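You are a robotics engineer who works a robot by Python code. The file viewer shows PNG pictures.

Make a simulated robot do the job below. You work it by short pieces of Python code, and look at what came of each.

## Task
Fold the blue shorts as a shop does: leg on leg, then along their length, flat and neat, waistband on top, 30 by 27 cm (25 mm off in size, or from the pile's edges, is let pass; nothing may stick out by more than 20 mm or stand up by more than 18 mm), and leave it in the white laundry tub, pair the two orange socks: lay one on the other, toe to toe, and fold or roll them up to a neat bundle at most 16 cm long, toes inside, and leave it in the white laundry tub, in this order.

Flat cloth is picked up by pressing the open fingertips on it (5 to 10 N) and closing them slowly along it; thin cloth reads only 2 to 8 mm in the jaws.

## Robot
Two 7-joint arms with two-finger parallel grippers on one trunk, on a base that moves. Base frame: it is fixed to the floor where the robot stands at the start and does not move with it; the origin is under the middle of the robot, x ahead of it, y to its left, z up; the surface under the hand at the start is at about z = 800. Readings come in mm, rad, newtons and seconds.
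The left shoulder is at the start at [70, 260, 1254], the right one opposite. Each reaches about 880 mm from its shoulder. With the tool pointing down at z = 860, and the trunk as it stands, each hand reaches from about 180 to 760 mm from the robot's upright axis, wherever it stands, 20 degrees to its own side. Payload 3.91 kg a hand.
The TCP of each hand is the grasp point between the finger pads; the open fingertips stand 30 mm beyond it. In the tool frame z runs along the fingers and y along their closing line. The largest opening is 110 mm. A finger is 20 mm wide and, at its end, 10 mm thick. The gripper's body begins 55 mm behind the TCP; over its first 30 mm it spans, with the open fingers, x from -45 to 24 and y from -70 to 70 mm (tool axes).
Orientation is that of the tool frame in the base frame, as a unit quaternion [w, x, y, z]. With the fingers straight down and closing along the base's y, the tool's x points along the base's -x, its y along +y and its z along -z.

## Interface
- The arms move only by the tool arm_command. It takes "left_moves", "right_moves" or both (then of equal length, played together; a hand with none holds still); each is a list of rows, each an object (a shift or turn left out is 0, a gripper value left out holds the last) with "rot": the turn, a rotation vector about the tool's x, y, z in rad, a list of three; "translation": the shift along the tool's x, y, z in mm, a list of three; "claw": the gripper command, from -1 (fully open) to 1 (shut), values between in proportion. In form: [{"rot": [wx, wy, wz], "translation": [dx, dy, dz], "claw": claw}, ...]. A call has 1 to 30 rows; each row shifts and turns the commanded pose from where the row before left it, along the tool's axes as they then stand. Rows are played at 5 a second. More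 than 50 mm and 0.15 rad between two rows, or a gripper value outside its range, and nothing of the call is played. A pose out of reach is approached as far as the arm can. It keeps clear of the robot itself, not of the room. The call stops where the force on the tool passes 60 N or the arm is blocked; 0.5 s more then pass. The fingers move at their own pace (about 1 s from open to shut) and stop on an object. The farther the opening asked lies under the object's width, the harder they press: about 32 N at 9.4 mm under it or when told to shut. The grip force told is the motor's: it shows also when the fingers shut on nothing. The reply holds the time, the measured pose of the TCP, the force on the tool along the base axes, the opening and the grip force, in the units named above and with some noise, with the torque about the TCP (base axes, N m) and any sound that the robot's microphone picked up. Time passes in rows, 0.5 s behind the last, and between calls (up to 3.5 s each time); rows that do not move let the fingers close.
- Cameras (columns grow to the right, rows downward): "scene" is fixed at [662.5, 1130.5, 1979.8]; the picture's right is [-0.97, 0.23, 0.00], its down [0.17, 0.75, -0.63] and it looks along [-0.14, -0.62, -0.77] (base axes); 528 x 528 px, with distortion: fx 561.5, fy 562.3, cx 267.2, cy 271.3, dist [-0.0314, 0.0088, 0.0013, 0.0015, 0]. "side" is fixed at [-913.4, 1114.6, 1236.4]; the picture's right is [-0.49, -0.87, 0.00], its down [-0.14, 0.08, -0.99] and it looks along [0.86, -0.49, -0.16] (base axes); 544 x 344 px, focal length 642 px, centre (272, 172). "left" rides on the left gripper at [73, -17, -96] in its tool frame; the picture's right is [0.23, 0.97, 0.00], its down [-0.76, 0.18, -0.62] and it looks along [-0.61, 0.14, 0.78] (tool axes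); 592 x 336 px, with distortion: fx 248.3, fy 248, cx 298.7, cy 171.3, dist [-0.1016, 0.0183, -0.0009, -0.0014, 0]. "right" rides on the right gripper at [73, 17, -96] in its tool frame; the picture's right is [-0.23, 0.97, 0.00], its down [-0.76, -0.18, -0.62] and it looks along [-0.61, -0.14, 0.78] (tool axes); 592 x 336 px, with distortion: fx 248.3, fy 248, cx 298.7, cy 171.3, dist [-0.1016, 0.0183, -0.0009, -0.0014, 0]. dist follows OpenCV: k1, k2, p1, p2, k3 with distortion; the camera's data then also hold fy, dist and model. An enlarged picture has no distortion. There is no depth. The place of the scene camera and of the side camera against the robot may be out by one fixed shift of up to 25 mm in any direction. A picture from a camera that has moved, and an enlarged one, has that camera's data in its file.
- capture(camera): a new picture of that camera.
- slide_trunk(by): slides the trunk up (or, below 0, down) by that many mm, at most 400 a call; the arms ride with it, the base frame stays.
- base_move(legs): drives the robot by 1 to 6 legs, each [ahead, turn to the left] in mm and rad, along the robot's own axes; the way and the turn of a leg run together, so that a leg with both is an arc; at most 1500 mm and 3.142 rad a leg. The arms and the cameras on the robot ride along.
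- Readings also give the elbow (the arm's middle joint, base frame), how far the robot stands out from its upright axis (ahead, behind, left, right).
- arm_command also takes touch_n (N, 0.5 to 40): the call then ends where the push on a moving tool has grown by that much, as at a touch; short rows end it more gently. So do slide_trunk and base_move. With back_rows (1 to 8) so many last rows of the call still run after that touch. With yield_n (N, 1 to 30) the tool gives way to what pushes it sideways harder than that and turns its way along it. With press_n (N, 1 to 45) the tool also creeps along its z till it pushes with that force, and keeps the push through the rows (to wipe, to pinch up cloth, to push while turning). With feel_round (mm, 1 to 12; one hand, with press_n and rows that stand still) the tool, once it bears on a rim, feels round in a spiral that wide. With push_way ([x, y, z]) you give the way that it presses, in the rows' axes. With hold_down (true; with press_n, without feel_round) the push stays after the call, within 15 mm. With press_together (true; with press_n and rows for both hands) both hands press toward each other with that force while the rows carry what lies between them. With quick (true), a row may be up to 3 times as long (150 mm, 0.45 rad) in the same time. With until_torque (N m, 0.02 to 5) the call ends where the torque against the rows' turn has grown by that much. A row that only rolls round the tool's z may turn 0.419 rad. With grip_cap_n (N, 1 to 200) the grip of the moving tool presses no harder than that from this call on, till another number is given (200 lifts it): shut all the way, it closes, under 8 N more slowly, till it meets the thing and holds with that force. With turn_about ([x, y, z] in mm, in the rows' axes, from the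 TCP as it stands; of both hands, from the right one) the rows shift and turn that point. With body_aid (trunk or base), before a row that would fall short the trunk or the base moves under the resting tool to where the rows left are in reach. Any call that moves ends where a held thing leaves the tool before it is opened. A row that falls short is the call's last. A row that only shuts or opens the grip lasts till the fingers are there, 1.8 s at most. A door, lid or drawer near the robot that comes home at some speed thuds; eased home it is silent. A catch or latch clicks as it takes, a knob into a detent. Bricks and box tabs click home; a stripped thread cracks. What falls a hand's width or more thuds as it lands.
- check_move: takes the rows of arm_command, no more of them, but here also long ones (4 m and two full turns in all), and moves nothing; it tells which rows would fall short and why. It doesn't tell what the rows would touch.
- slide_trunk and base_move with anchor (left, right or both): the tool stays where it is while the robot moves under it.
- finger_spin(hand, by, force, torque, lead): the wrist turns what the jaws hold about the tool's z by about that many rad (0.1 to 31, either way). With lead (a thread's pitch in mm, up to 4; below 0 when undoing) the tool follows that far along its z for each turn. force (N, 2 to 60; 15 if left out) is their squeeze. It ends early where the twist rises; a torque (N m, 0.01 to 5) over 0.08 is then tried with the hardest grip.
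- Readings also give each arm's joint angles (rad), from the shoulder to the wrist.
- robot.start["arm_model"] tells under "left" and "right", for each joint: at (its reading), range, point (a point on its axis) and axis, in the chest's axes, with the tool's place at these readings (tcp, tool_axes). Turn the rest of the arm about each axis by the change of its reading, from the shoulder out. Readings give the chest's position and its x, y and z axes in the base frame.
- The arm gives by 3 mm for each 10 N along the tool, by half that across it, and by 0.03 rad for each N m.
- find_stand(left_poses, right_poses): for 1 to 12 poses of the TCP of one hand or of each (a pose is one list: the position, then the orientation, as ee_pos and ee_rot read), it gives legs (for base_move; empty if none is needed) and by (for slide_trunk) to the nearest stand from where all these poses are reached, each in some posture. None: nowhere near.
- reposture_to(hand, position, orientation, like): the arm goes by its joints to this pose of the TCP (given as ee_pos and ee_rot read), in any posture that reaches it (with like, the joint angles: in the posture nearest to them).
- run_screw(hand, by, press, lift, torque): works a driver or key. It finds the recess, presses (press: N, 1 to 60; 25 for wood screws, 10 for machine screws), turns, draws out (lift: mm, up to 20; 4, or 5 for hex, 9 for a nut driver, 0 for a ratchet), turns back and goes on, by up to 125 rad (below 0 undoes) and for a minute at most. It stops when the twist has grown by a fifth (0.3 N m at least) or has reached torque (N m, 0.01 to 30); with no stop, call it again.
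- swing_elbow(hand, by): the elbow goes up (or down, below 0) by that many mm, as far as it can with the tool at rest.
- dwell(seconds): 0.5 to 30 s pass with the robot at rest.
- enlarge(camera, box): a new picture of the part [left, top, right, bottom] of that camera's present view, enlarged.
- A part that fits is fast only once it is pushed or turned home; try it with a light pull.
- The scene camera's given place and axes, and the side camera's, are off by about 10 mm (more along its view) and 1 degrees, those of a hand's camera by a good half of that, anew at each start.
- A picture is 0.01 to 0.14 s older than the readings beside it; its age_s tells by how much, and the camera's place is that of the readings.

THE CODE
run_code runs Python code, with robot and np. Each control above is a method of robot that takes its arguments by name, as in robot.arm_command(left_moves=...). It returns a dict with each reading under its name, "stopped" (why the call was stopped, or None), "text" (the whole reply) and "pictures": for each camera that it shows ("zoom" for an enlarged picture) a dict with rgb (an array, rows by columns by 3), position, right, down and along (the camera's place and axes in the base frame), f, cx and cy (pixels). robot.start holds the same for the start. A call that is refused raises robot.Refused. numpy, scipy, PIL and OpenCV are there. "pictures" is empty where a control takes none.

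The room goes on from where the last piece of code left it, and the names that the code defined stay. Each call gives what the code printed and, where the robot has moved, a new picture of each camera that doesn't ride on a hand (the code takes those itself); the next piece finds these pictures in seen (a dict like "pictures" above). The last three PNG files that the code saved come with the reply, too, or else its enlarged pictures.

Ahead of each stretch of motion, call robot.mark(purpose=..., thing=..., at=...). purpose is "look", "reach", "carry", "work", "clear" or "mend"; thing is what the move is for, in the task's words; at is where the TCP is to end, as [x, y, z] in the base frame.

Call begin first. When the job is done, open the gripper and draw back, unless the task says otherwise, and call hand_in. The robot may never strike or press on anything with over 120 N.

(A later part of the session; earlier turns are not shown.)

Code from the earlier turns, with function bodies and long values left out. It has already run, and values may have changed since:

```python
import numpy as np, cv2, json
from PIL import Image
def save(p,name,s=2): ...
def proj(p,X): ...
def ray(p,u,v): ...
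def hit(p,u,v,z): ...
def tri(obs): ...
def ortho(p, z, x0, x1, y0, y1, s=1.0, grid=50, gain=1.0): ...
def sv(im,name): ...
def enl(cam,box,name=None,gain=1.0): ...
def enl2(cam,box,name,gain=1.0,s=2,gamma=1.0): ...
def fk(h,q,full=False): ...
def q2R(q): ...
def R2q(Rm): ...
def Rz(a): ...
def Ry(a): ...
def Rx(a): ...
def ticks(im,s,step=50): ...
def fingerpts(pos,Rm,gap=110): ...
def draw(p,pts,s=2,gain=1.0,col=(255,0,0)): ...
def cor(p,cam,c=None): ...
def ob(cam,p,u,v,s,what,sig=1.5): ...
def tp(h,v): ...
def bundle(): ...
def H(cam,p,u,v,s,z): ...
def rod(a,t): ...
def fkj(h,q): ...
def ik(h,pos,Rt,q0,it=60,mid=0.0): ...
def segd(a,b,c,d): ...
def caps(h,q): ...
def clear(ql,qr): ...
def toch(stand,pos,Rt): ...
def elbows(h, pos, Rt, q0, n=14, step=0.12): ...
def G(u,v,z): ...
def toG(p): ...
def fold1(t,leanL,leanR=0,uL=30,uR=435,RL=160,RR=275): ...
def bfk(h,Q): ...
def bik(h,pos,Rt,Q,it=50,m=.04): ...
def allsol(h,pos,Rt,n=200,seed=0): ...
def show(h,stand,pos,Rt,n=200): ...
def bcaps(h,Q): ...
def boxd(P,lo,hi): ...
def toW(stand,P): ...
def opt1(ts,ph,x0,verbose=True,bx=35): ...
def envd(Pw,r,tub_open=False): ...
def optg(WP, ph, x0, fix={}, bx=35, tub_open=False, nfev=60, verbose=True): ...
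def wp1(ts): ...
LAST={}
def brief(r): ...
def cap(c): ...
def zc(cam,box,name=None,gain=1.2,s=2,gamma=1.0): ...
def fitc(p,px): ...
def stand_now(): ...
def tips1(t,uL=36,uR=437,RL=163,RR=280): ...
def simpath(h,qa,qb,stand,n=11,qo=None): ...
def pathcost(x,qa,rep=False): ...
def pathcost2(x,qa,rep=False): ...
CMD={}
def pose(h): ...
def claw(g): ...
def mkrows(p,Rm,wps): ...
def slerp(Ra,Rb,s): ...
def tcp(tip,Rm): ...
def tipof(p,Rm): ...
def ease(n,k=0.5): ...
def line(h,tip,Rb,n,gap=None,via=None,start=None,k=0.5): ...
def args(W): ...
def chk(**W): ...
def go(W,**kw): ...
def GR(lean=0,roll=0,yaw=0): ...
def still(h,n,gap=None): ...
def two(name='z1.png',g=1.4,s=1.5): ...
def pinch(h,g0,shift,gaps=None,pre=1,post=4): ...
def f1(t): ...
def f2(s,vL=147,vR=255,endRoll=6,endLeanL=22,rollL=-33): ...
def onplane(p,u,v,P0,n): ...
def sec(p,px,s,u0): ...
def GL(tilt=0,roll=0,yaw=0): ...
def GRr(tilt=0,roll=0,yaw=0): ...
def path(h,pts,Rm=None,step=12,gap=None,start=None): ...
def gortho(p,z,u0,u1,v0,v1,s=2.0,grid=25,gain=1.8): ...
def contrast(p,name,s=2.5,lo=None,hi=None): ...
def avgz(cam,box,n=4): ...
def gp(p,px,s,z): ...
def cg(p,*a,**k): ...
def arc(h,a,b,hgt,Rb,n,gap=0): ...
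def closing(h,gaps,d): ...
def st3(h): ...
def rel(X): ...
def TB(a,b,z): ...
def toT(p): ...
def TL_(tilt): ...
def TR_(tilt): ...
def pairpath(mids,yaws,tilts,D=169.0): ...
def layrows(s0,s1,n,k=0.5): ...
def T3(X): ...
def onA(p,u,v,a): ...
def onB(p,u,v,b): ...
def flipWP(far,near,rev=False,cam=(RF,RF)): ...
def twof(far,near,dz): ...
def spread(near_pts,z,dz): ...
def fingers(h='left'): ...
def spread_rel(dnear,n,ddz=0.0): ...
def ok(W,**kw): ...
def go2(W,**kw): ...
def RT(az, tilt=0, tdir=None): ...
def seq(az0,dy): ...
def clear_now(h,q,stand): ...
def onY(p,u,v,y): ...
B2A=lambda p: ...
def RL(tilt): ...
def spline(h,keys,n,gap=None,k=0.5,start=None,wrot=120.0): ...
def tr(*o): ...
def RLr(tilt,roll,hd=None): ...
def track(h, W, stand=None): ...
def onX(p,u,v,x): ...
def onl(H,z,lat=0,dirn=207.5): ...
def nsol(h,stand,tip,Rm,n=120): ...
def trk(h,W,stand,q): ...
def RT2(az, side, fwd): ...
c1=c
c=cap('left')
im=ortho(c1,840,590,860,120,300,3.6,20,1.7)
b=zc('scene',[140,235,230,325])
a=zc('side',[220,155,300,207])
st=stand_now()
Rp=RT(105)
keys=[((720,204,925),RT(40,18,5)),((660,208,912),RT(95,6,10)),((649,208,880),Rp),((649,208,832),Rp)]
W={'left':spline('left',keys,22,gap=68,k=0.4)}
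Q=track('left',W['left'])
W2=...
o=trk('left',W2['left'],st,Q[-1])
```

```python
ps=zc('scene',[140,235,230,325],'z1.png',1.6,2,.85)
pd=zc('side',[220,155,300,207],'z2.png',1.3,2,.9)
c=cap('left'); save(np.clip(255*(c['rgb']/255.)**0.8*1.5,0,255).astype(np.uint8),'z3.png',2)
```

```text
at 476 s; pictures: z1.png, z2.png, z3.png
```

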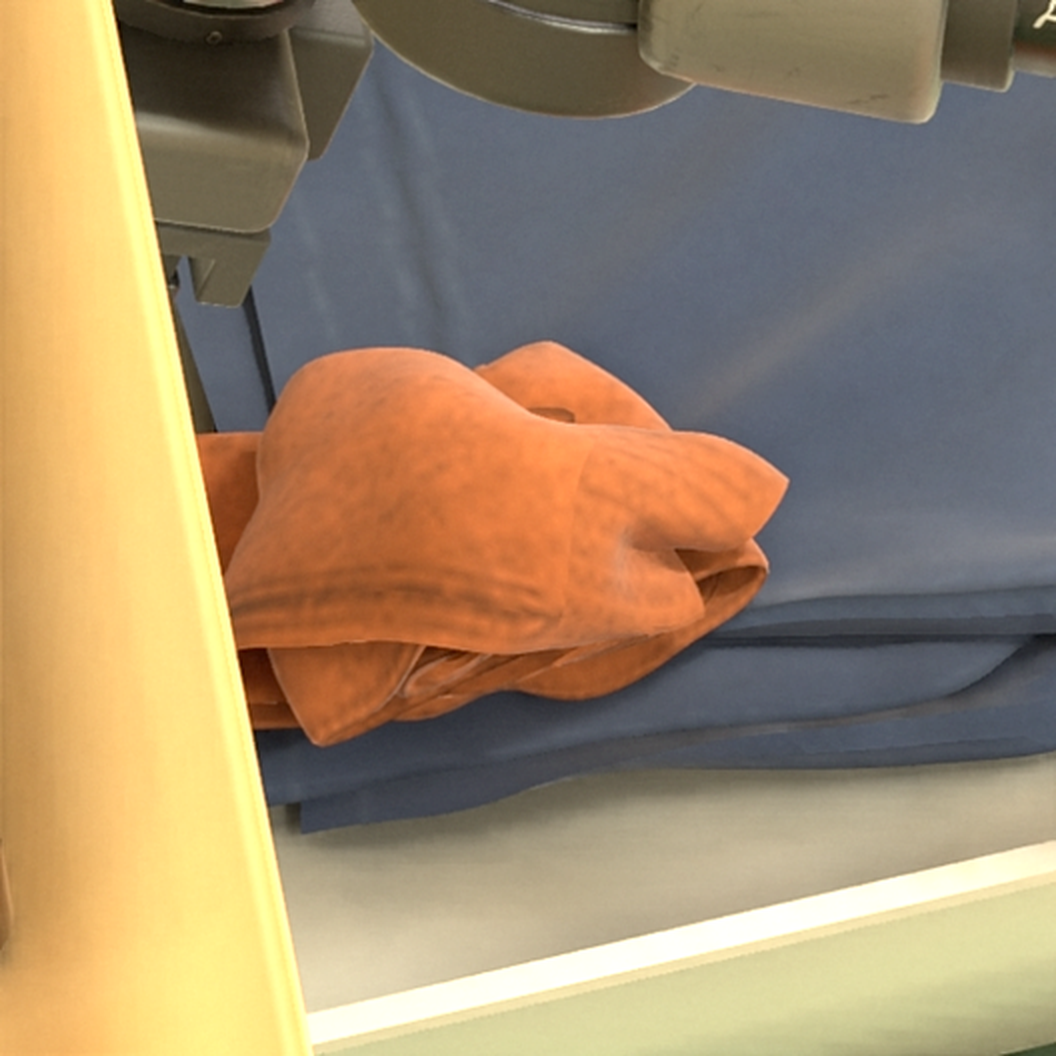

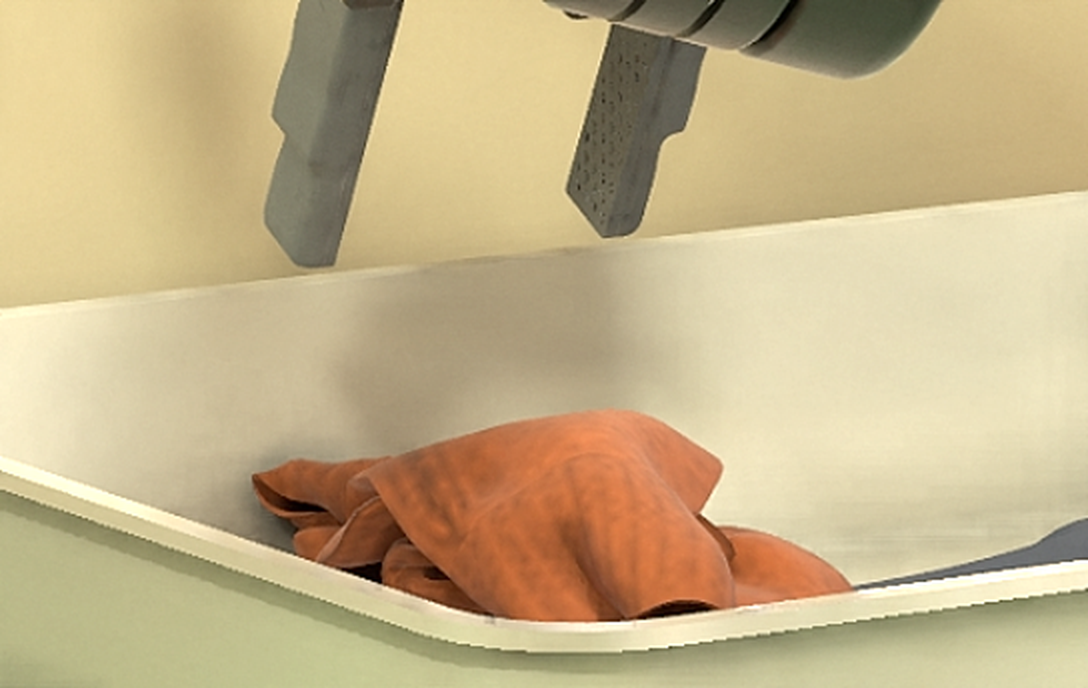

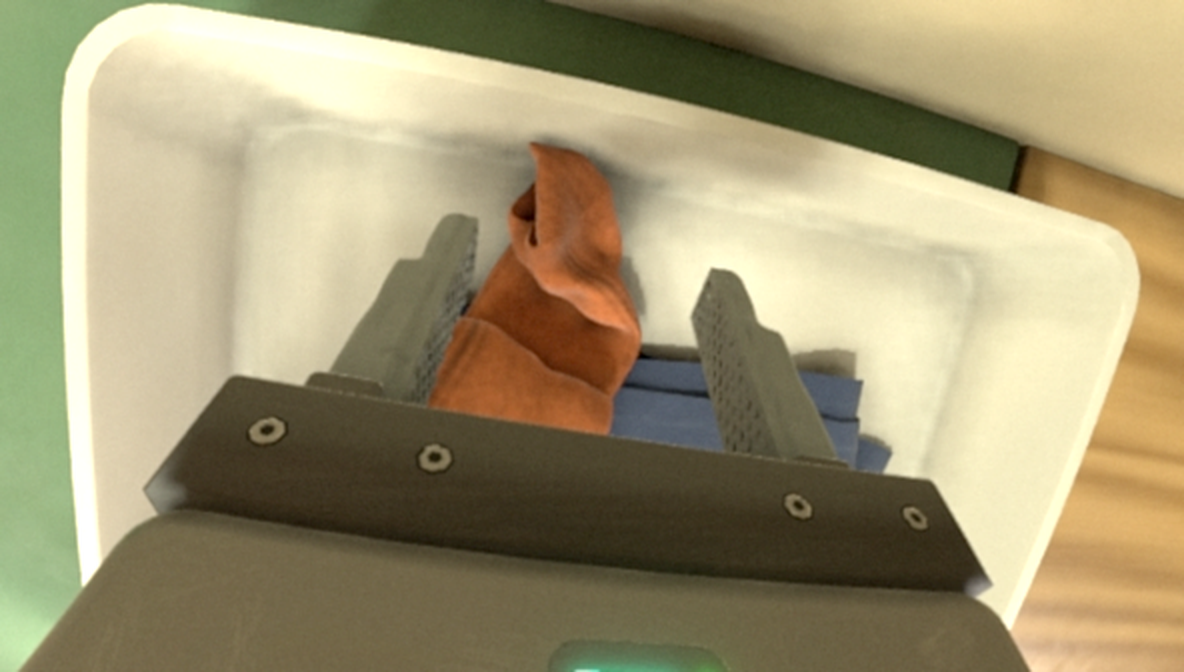

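```python
Rp=RT(105)
CMD.clear()
robot.mark(purpose='mend',thing='orange socks',at=[float(x) for x in tcp((649,208,832),Rp)])
W={'left':spline('left',[((720,204,925),RT(40,18,5)),((660,208,912),RT(95,6,10)),((649,208,885),Rp)],18,gap=68,k=0.4)}
chk(**W)
r=go2(W)
ps=zc('scene',[140,235,230,325],'z1.png',1.6,2,.85)
pd=zc('side',[220,155,300,207],'z2.png',1.3,2,.9)
c=cap('left'); save(np.clip(255*(c['rgb']/255.)**0.8*1.5,0,255).astype(np.uint8),'z3.png',2)
print(fingers())
```

```text
left_moves 18 max step 10.4 0.149
every row is in reach
t 480.4 stopped: None
left tip [648.7 207.6 884.5] z [-0.    0.01 -1.  ] y [0.97 0.26 0.  ] F [-0.4, -0.2, 0.6] gap 69.4 0.1 q [ 0.46  0.08  0.2   1.52 -0.07 -1.99 -1.02] elb [361.0, 276.0, 1008.0]
right tip [ 261.7 -324.9 1120.2] z [ 0. -0. -1.] y [-0.79  0.62 -0.  ] F [-0.2, 0.1, 0.2] gap 48.4 0.1 q [ 2.11  0.75 -2.04  2.22 -1.27  0.26  1.63] elb [80.0, -469.0, 1473.0]
base [-3.1, 126.3, -0.451] chest [-3.3, 122.9, 1333.1]
["left joints allow a turn about the tool's z of: [2.269, -0.175]", 'stops so far: 3']
(array([687.00436953, 217.91975227, 884.53001356]), array([610.35099529, 197.2166914 , 884.47094634]))
at 480 s; pictures: scene, side, z1.png, z2.png, z3.png
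```

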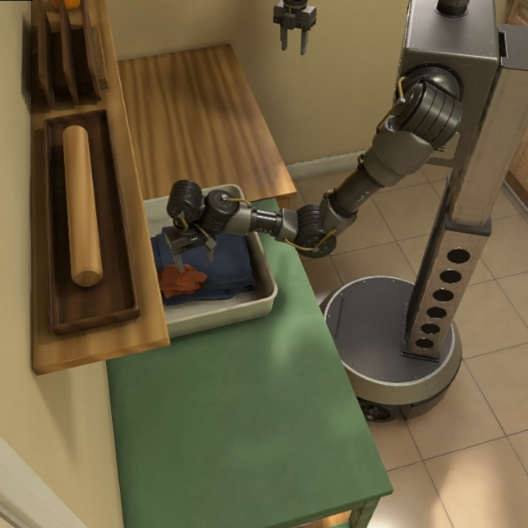

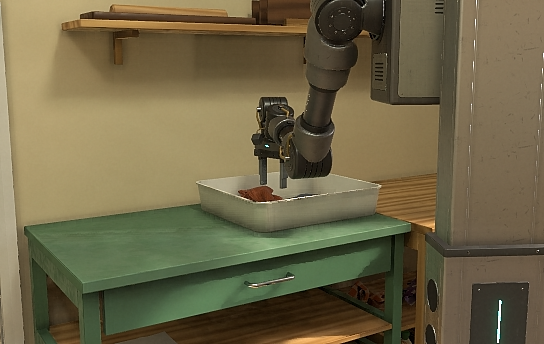

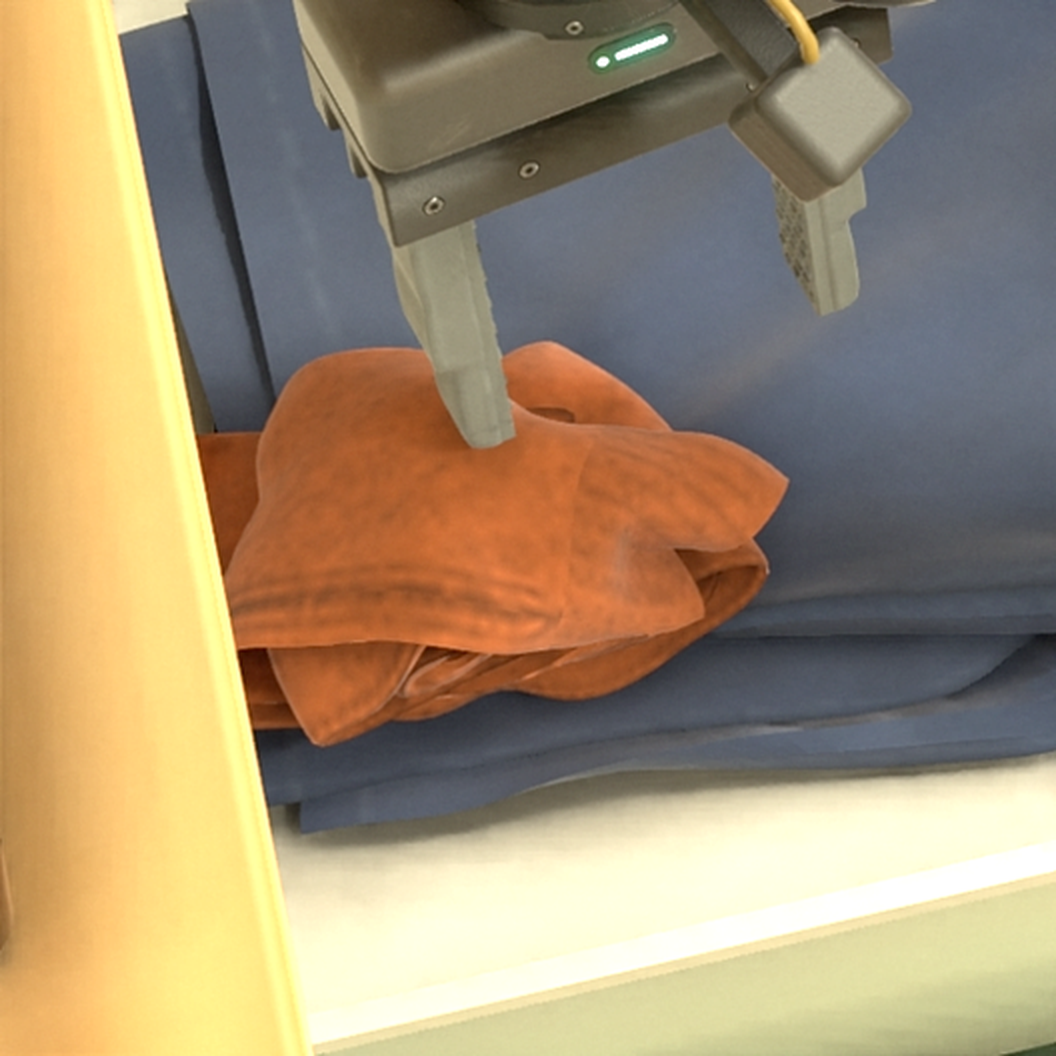

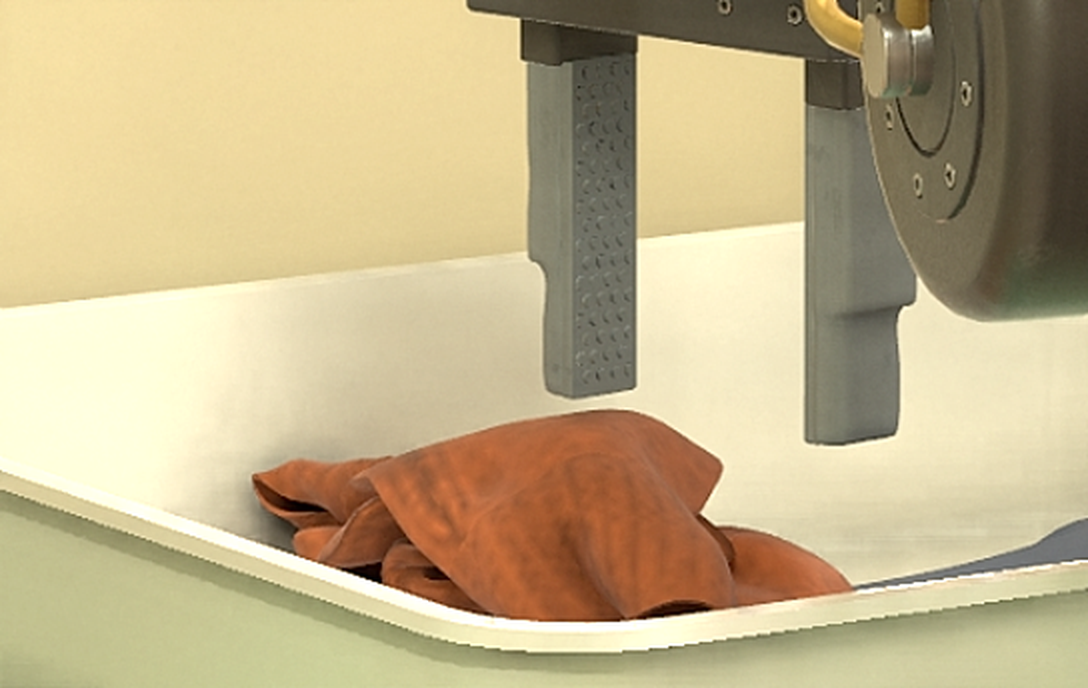

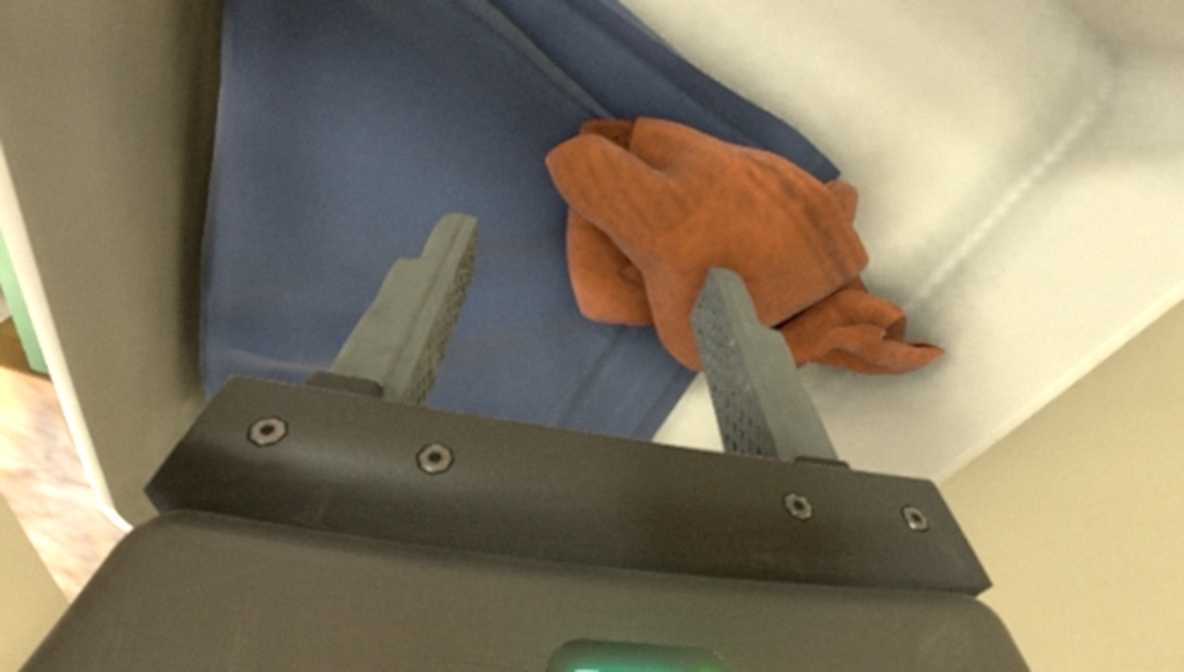

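```python
W={'left':line('left',(649,208,829),Rp,10,gap=68,k=0.3)}
r=go2(W,touch_n=3.0)
ps=zc('scene',[140,235,230,325],'z1.png',1.6,2,.85)
pd=zc('side',[220,155,300,207],'z2.png',1.3,2,.9)
c=cap('left'); save(np.clip(255*(c['rgb']/255.)**0.8*1.5,0,255).astype(np.uint8),'z3.png',2)
print(fingers())
```

```text
t 483.5 stopped: stopped in row 10 (left hand): the force on the tool changed by as much as was asked; the commanded pose now lies on the row's line, as far along as the tool got
left tip [649.2 208.1 832.8] z [ 0.    0.01 -1.  ] y [0.97 0.26 0.01] F [-0.3, 0.3, 2.4] gap 69.4 0.0 q [ 0.42  0.08  0.2   1.41 -0.07 -1.83 -1.01] elb [351.0, 282.0, 1001.0]
right tip [ 261.3 -324.9 1120.2] z [ 0. -0. -1.] y [-0.79  0.62 -0.  ] F [-0.1, 0.0, 0.1] gap 48.4 0.0 q [ 2.11  0.75 -2.04  2.22 -1.27  0.26  1.63] elb [80.0, -469.0, 1473.0]
base [-3.1, 126.3, -0.449] chest [-3.8, 122.9, 1333.1]
["left joints allow a turn about the tool's z of: [2.967, -0.349]", 'stops so far: 3', "stopped in row 10 (left hand): the force on the tool changed by as much as was asked; the commanded pose now lies on the row's line, as far along as the tool got"]
(array([687.57196605, 218.4413504 , 833.05310504]), array([610.9198401 , 197.73972539, 832.54881474]))
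at 484 s; pictures: scene, side, z1.png, z2.png, z3.png
```

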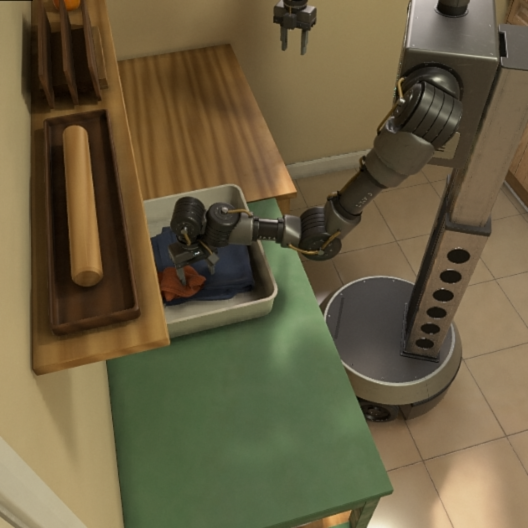

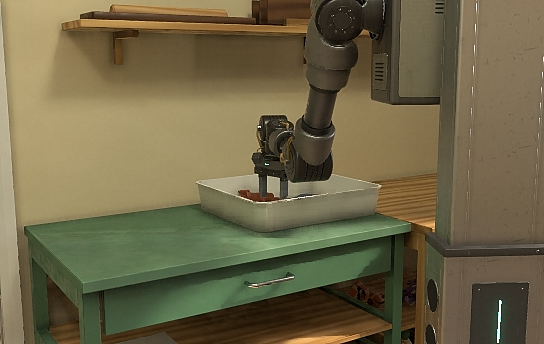

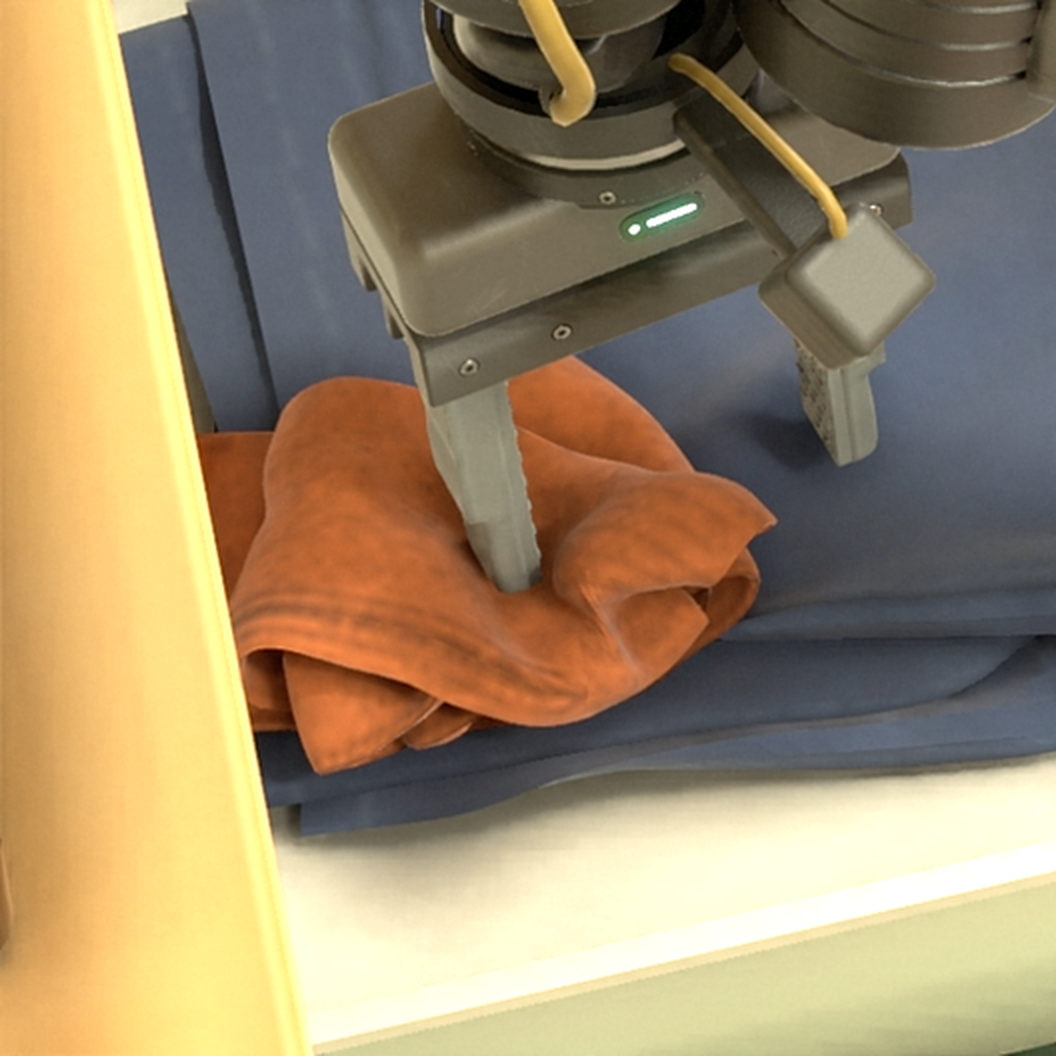

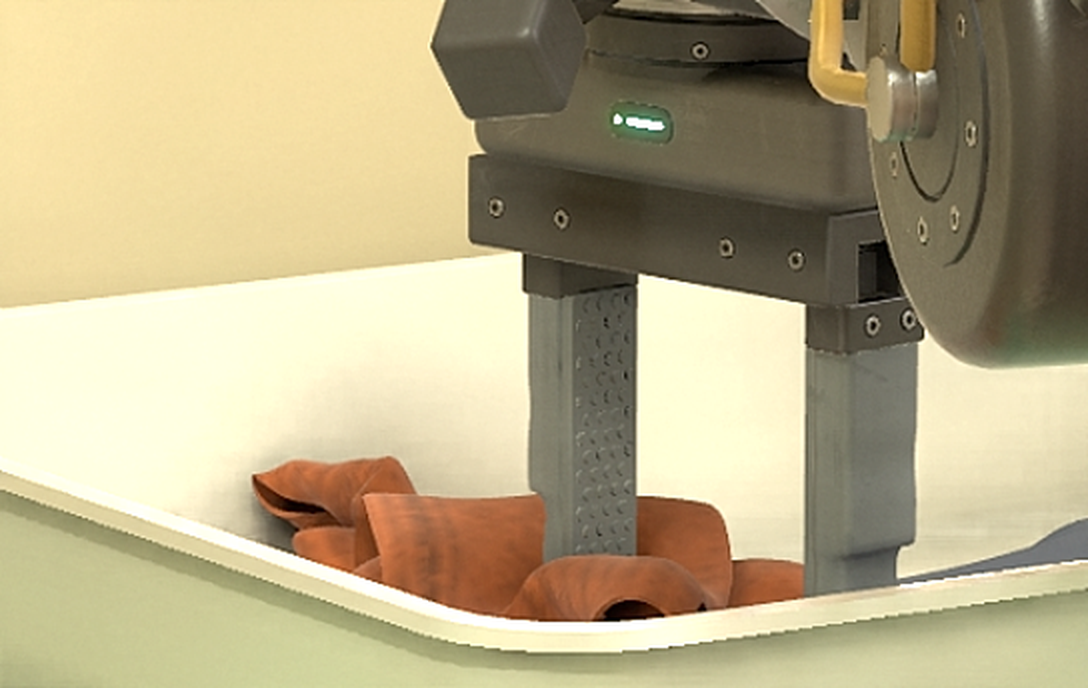

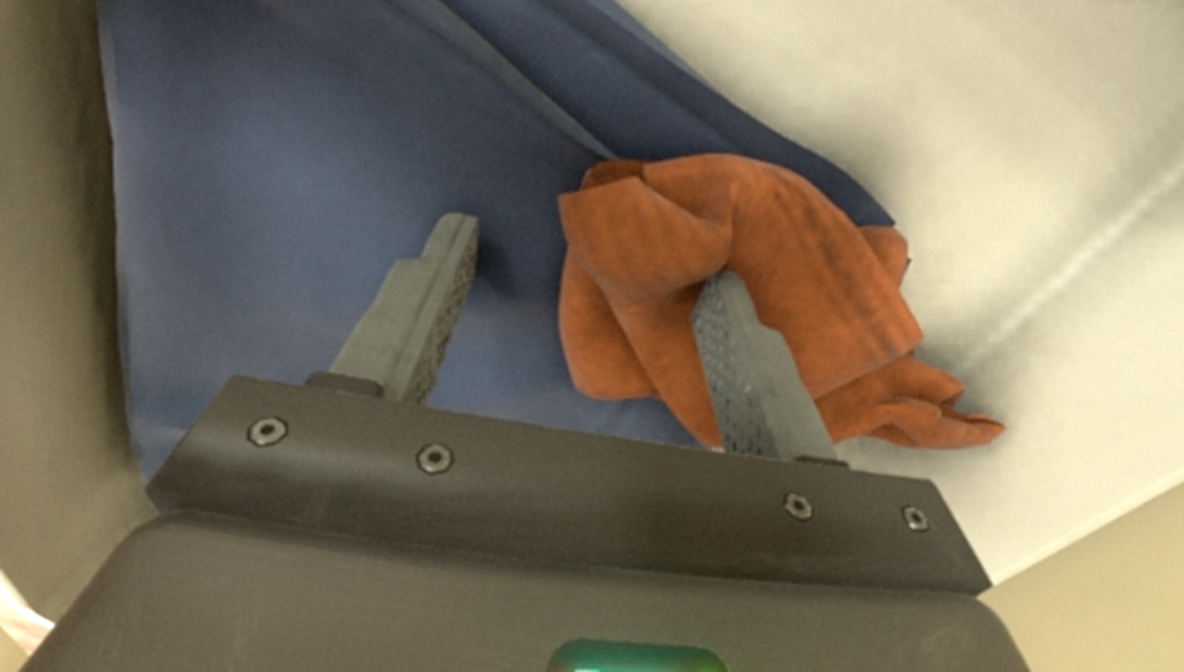

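```python
print('inner corner',tr((ps,568,356),(c,585,396)))
print('cuff tip',tr((ps,777,521),(c,557,196)))
print('outer corner',tr((ps,758,578),(c,590,168)))
for z in (825,832,840):
    print(z,[np.round(hit(c,u/2,v/2,z)[:2]) for u,v in [(566,250),(560,300),(563,350),(575,388)]],[np.round(hit(ps,u/2,v/2,z)[:2]) for u,v in [(690,465),(660,425),(620,388),(580,360)]])
z=zc('left',[200,60,400,230],'z3.png',1.6,1.5,.8)
```

```text
inner corner (array([666., 169., 843.]), [0.6, 0.6])
cuff tip (array([627., 228., 844.]), [0.2, 0.2])
outer corner (array([633., 235., 834.]), [0.5, 0.5])
825 [array([640., 206.]), array([646., 189.]), array([656., 169.]), array([669., 154.])] [array([644., 193.]), array([649., 180.]), array([656., 167.]), array([664., 156.])]
832 [array([638., 210.]), array([644., 193.]), array([654., 175.]), array([666., 161.])] [array([644., 198.]), array([649., 185.]), array([656., 173.]), array([664., 162.])]
840 [array([637., 214.]), array([642., 198.]), array([652., 181.]), array([663., 167.])] [array([644., 205.]), array([649., 192.]), array([656., 179.]), array([664., 169.])]
at 484 s; pictures: z3.png
```

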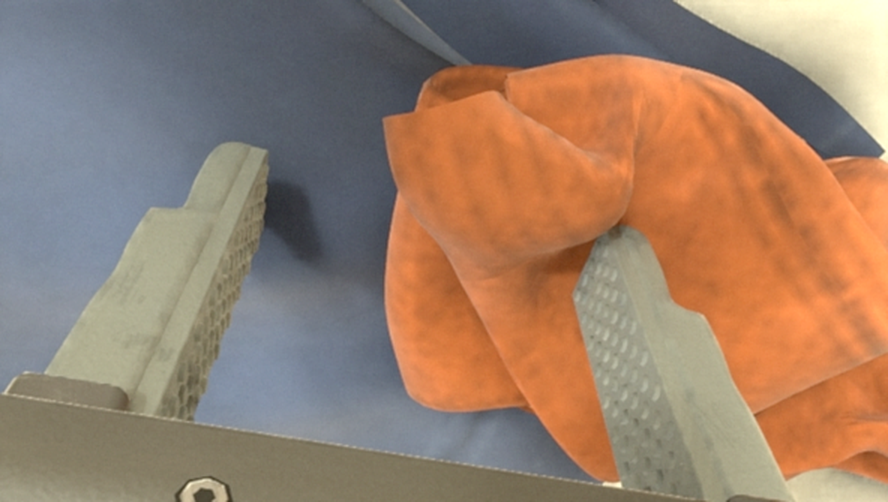

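```python
p_,R_=pose('left'); Pr=tipof(p_,R_)+R_[:,1]*LAST['left_finger_gap']/2
print(Pr)
gs=list(np.linspace(65,15,13))
W=[]
for g in gs:
    th=np.interp(g,[15,30,42,55,68],[12,11,8.5,5.5,0])
    Rm=RT2(105,0,th); W.append((tcp(Pr-Rm[:,1]*(g+1.4)/2,Rm),Rm,g))
Rm=RT2(105,0,12)
W+= [(tcp(Pr-Rm[:,1]*6+[0,0,1],Rm),Rm,0)]*5
print(np.round([tipof(p,R)-R[:,1]*(g/2+10) for p,R,g in W],1))
CMD.clear()
r=go2({'left':W})
ps=zc('scene',[140,235,230,325],'z1.png',1.6,2,.85)
pd=zc('side',[220,155,300,207],'z2.png',1.3,2,.9)
c=cap('left'); save(np.clip(255*(c['rgb']/255.)**0.8*1.5,0,255).astype(np.uint8),'z3.png',2)
```

```text
[682.74500598 217.13772162 833.02134872]
[[609.6 197.5 831.3]
 [613.7 198.6 829.2]
 [617.9 199.8 827.4]
 [622.  200.9 826.3]
 [626.2 202.  825.8]
 [630.3 203.1 825.4]
 [634.4 204.2 825.2]
 [638.5 205.3 825.1]
 [642.5 206.4 825.2]
 [646.5 207.4 825.6]
 [650.5 208.5 826.3]
 [654.5 209.6 827. ]
 [658.5 210.6 827.7]
 [667.6 213.1 830.7]
 [667.6 213.1 830.7]
 [667.6 213.1 830.7]
 [667.6 213.1 830.7]
 [667.6 213.1 830.7]]
t 487.2 stopped: None
left tip [676.6 215.3 832.4] z [ 0.2   0.05 -0.98] y [0.95 0.25 0.21] F [-1.5, 0.0, 1.8] gap 7.4 6.9 q [ 0.37  0.15  0.09  1.46 -0.07 -1.67 -0.92] elb [345.0, 309.0, 996.0]
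right tip [ 261.3 -324.9 1120.3] z [ 0. -0. -1.] y [-0.79  0.62 -0.  ] F [-0.3, -0.1, -0.1] gap 48.4 0.0 q [ 2.11  0.75 -2.04  2.22 -1.27  0.26  1.63] elb [80.0, -469.0, 1473.0]
base [-3.1, 126.3, -0.451] chest [-3.8, 122.9, 1333.1]
["left joints allow a turn about the tool's z of: [3.142, -5.061]", 'stops so far: 3']
at 488 s; pictures: scene, side, z1.png, z2.png, z3.png
```

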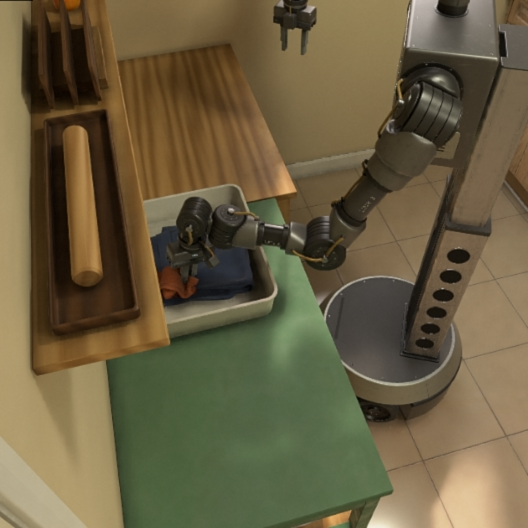

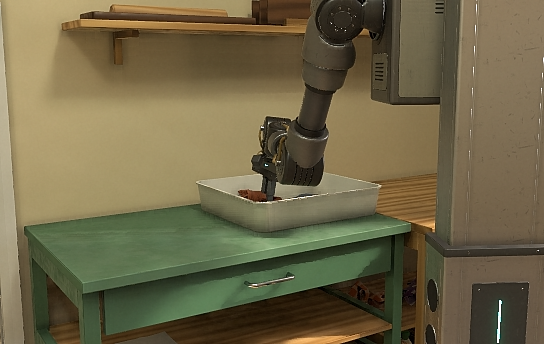

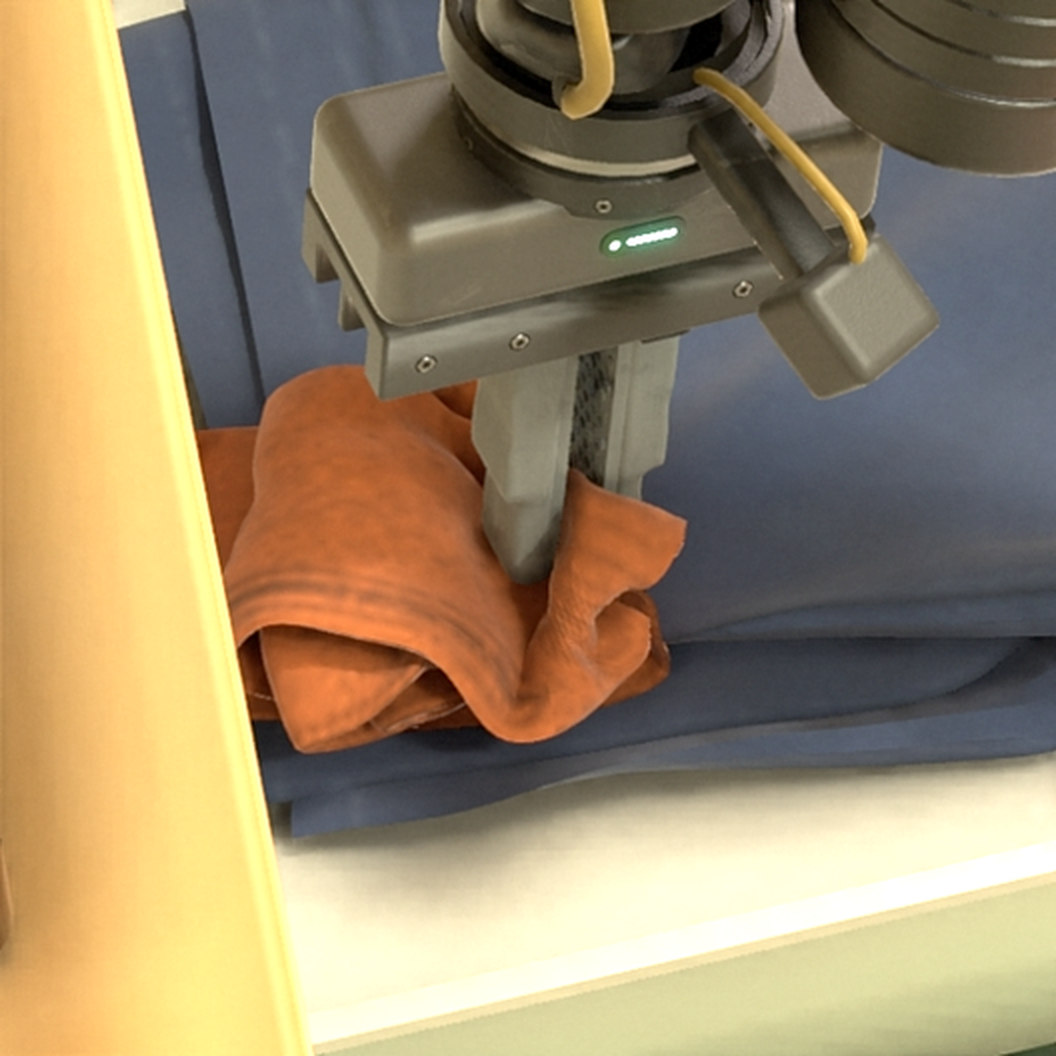

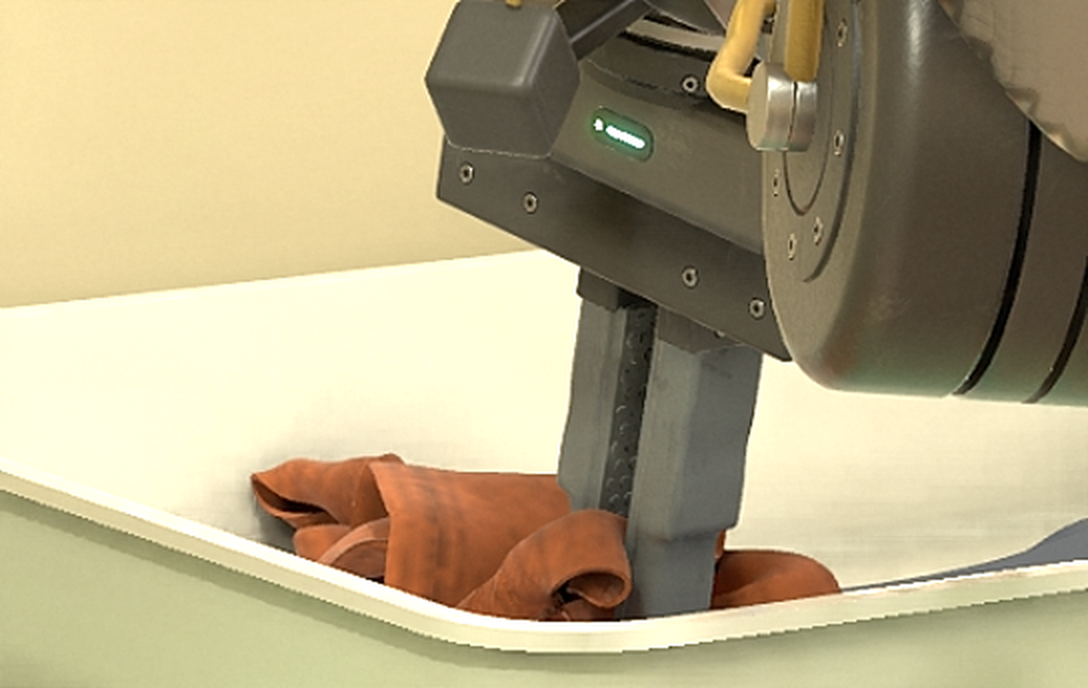

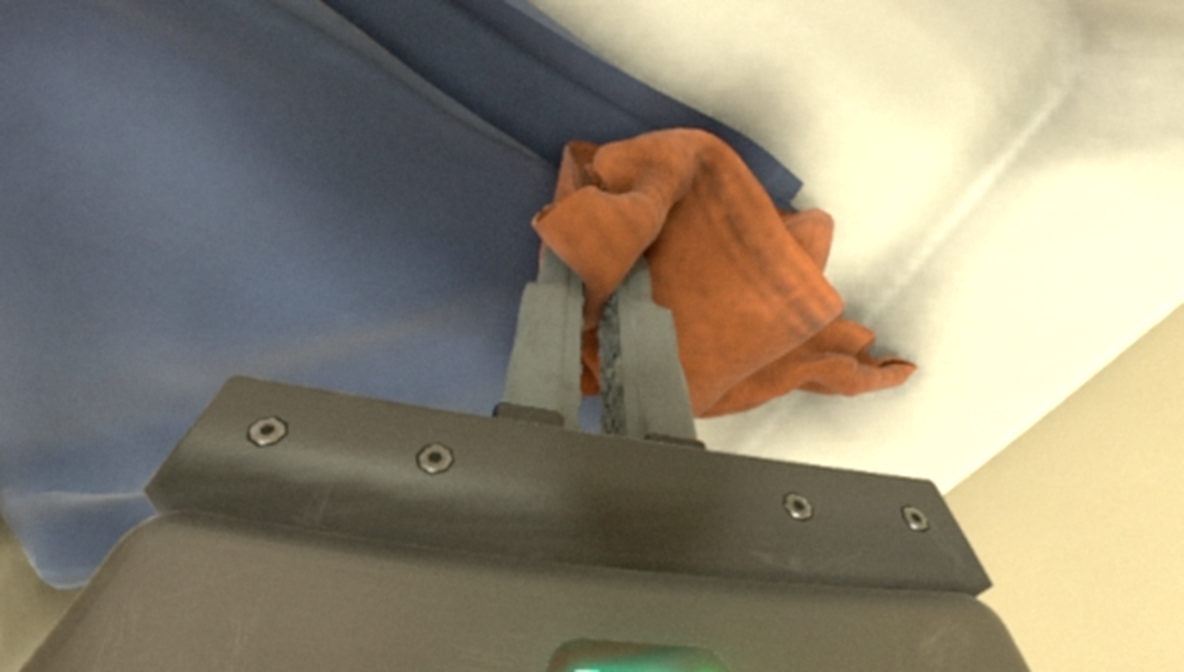

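```python
W={'left':still('left',2,0)+line('left',(686,214,890),RT2(102,0,18),10,gap=0,k=0.5)}
r=go2(W)
ps=zc('scene',[140,235,230,325],'z1.png',1.6,2,.85)
pd=zc('side',[220,155,300,207],'z2.png',1.3,2,.9)
c=cap('left'); save(np.clip(255*(c['rgb']/255.)**0.8*1.5,0,255).astype(np.uint8),'z3.png',2)
```

```text
t 490.3 stopped: None
left tip [685.7 213.9 889.3] z [ 0.3   0.06 -0.95] y [0.93 0.2  0.31] F [-0.3, 0.2, 0.1] gap 7.4 6.6 q [ 0.37  0.18  0.05  1.62 -0.09 -1.74 -0.92] elb [350.0, 318.0, 998.0]
right tip [ 261.5 -324.9 1120.2] z [ 0. -0. -1.] y [-0.79  0.62 -0.  ] F [-0.3, 0.1, 0.2] gap 48.4 0.1 q [ 2.11  0.75 -2.04  2.22 -1.27  0.26  1.63] elb [80.0, -469.0, 1473.0]
base [-3.1, 126.3, -0.449] chest [-3.5, 122.9, 1333.1]
["left joints allow a turn about the tool's z of: [2.967, -4.887]", 'stops so far: 3']
at 491 s; pictures: scene, side, z1.png, z2.png, z3.png
```

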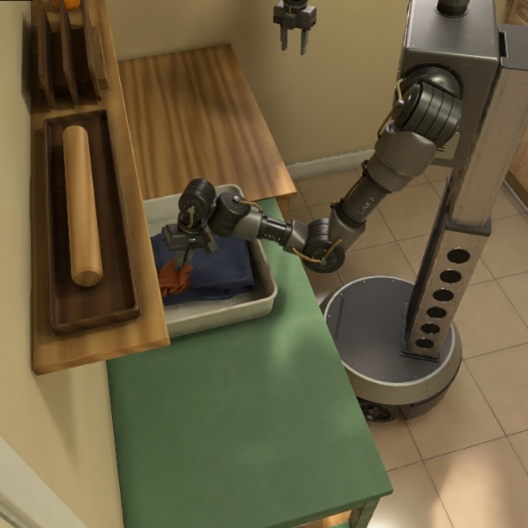

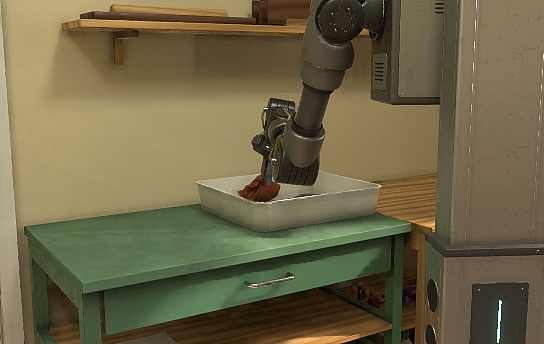

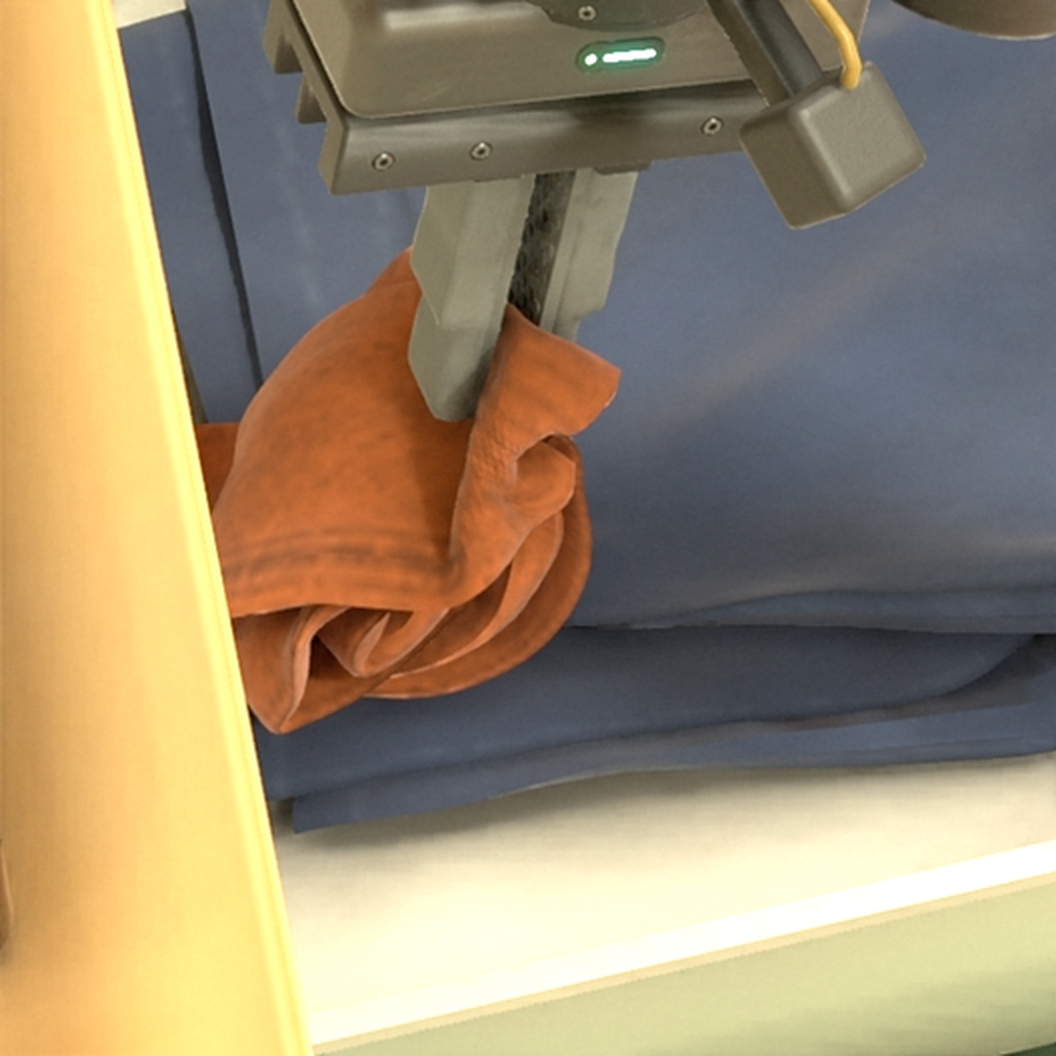

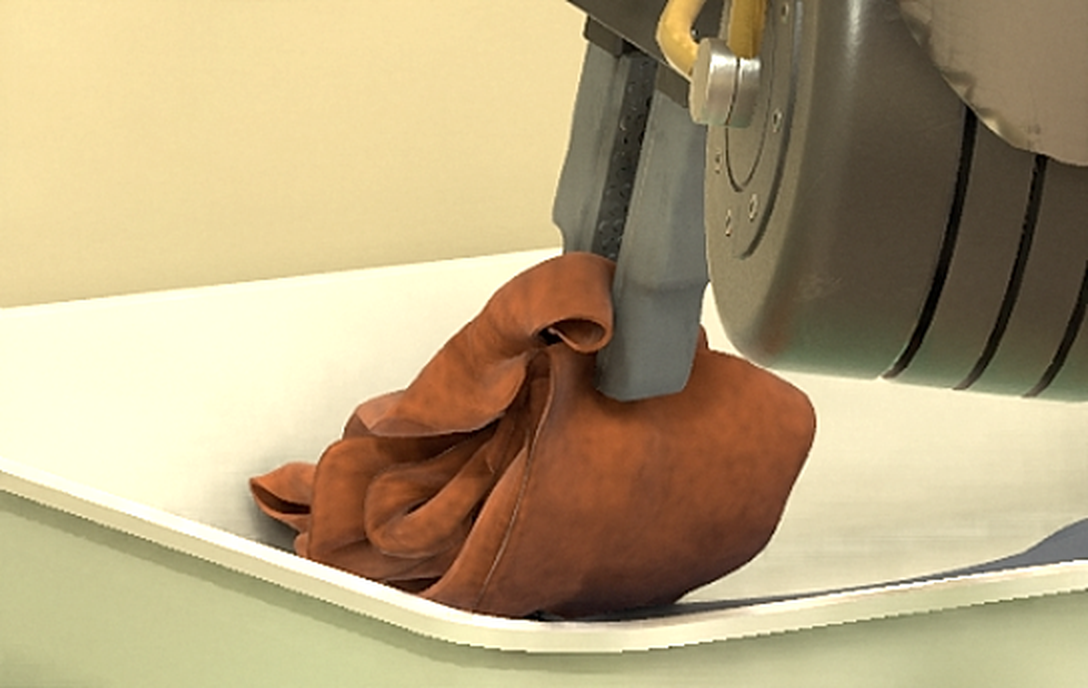

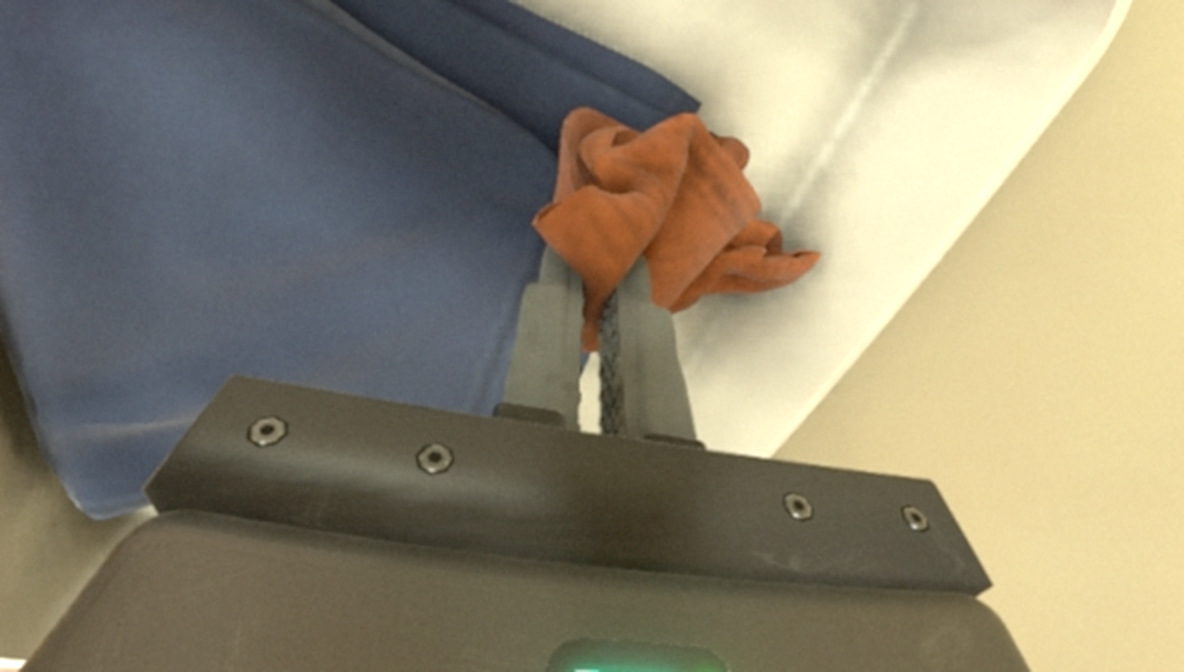

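```python
W={'left':spline('left',[((712,213,950),RT2(98,0,29)),((728,212,1000),RT2(95,0,38))],16,gap=0,k=0.5)}
chk(**W)
r=go2(W,grip_cap_n=200)
ps=zc('scene',[135,205,245,315],'z1.png',1.6,2,.85)
pd=zc('side',[200,115,330,207],'z2.png',1.3,2,.9)
c=cap('left'); save(np.clip(255*(c['rgb']/255.)**0.8*1.5,0,255).astype(np.uint8),'z3.png',2)
```

```text
left_moves 16 max step 8.6 0.029
every row is in reach
t 494.2 stopped: None
left tip [728.1 212.  999. ] z [ 0.61  0.05 -0.79] y [0.79 0.06 0.61] F [-0.3, 0.0, 0.0] gap 7.0 5.8 q [ 0.41  0.32 -0.08  1.84 -0.14 -1.67 -0.87] elb [377.0, 359.0, 1015.0]
right tip [ 261.5 -324.9 1120.2] z [ 0. -0. -1.] y [-0.79  0.62 -0.  ] F [-0.2, -0.2, 0.2] gap 48.4 0.0 q [ 2.11  0.75 -2.04  2.22 -1.27  0.26  1.63] elb [80.0, -469.0, 1473.0]
base [-3.1, 126.3, -0.451] chest [-3.5, 122.9, 1333.1]
["left joints allow a turn about the tool's z of: [2.793, -4.712]", 'stops so far: 3']
at 495 s; pictures: scene, side, z1.png, z2.png, z3.png
```

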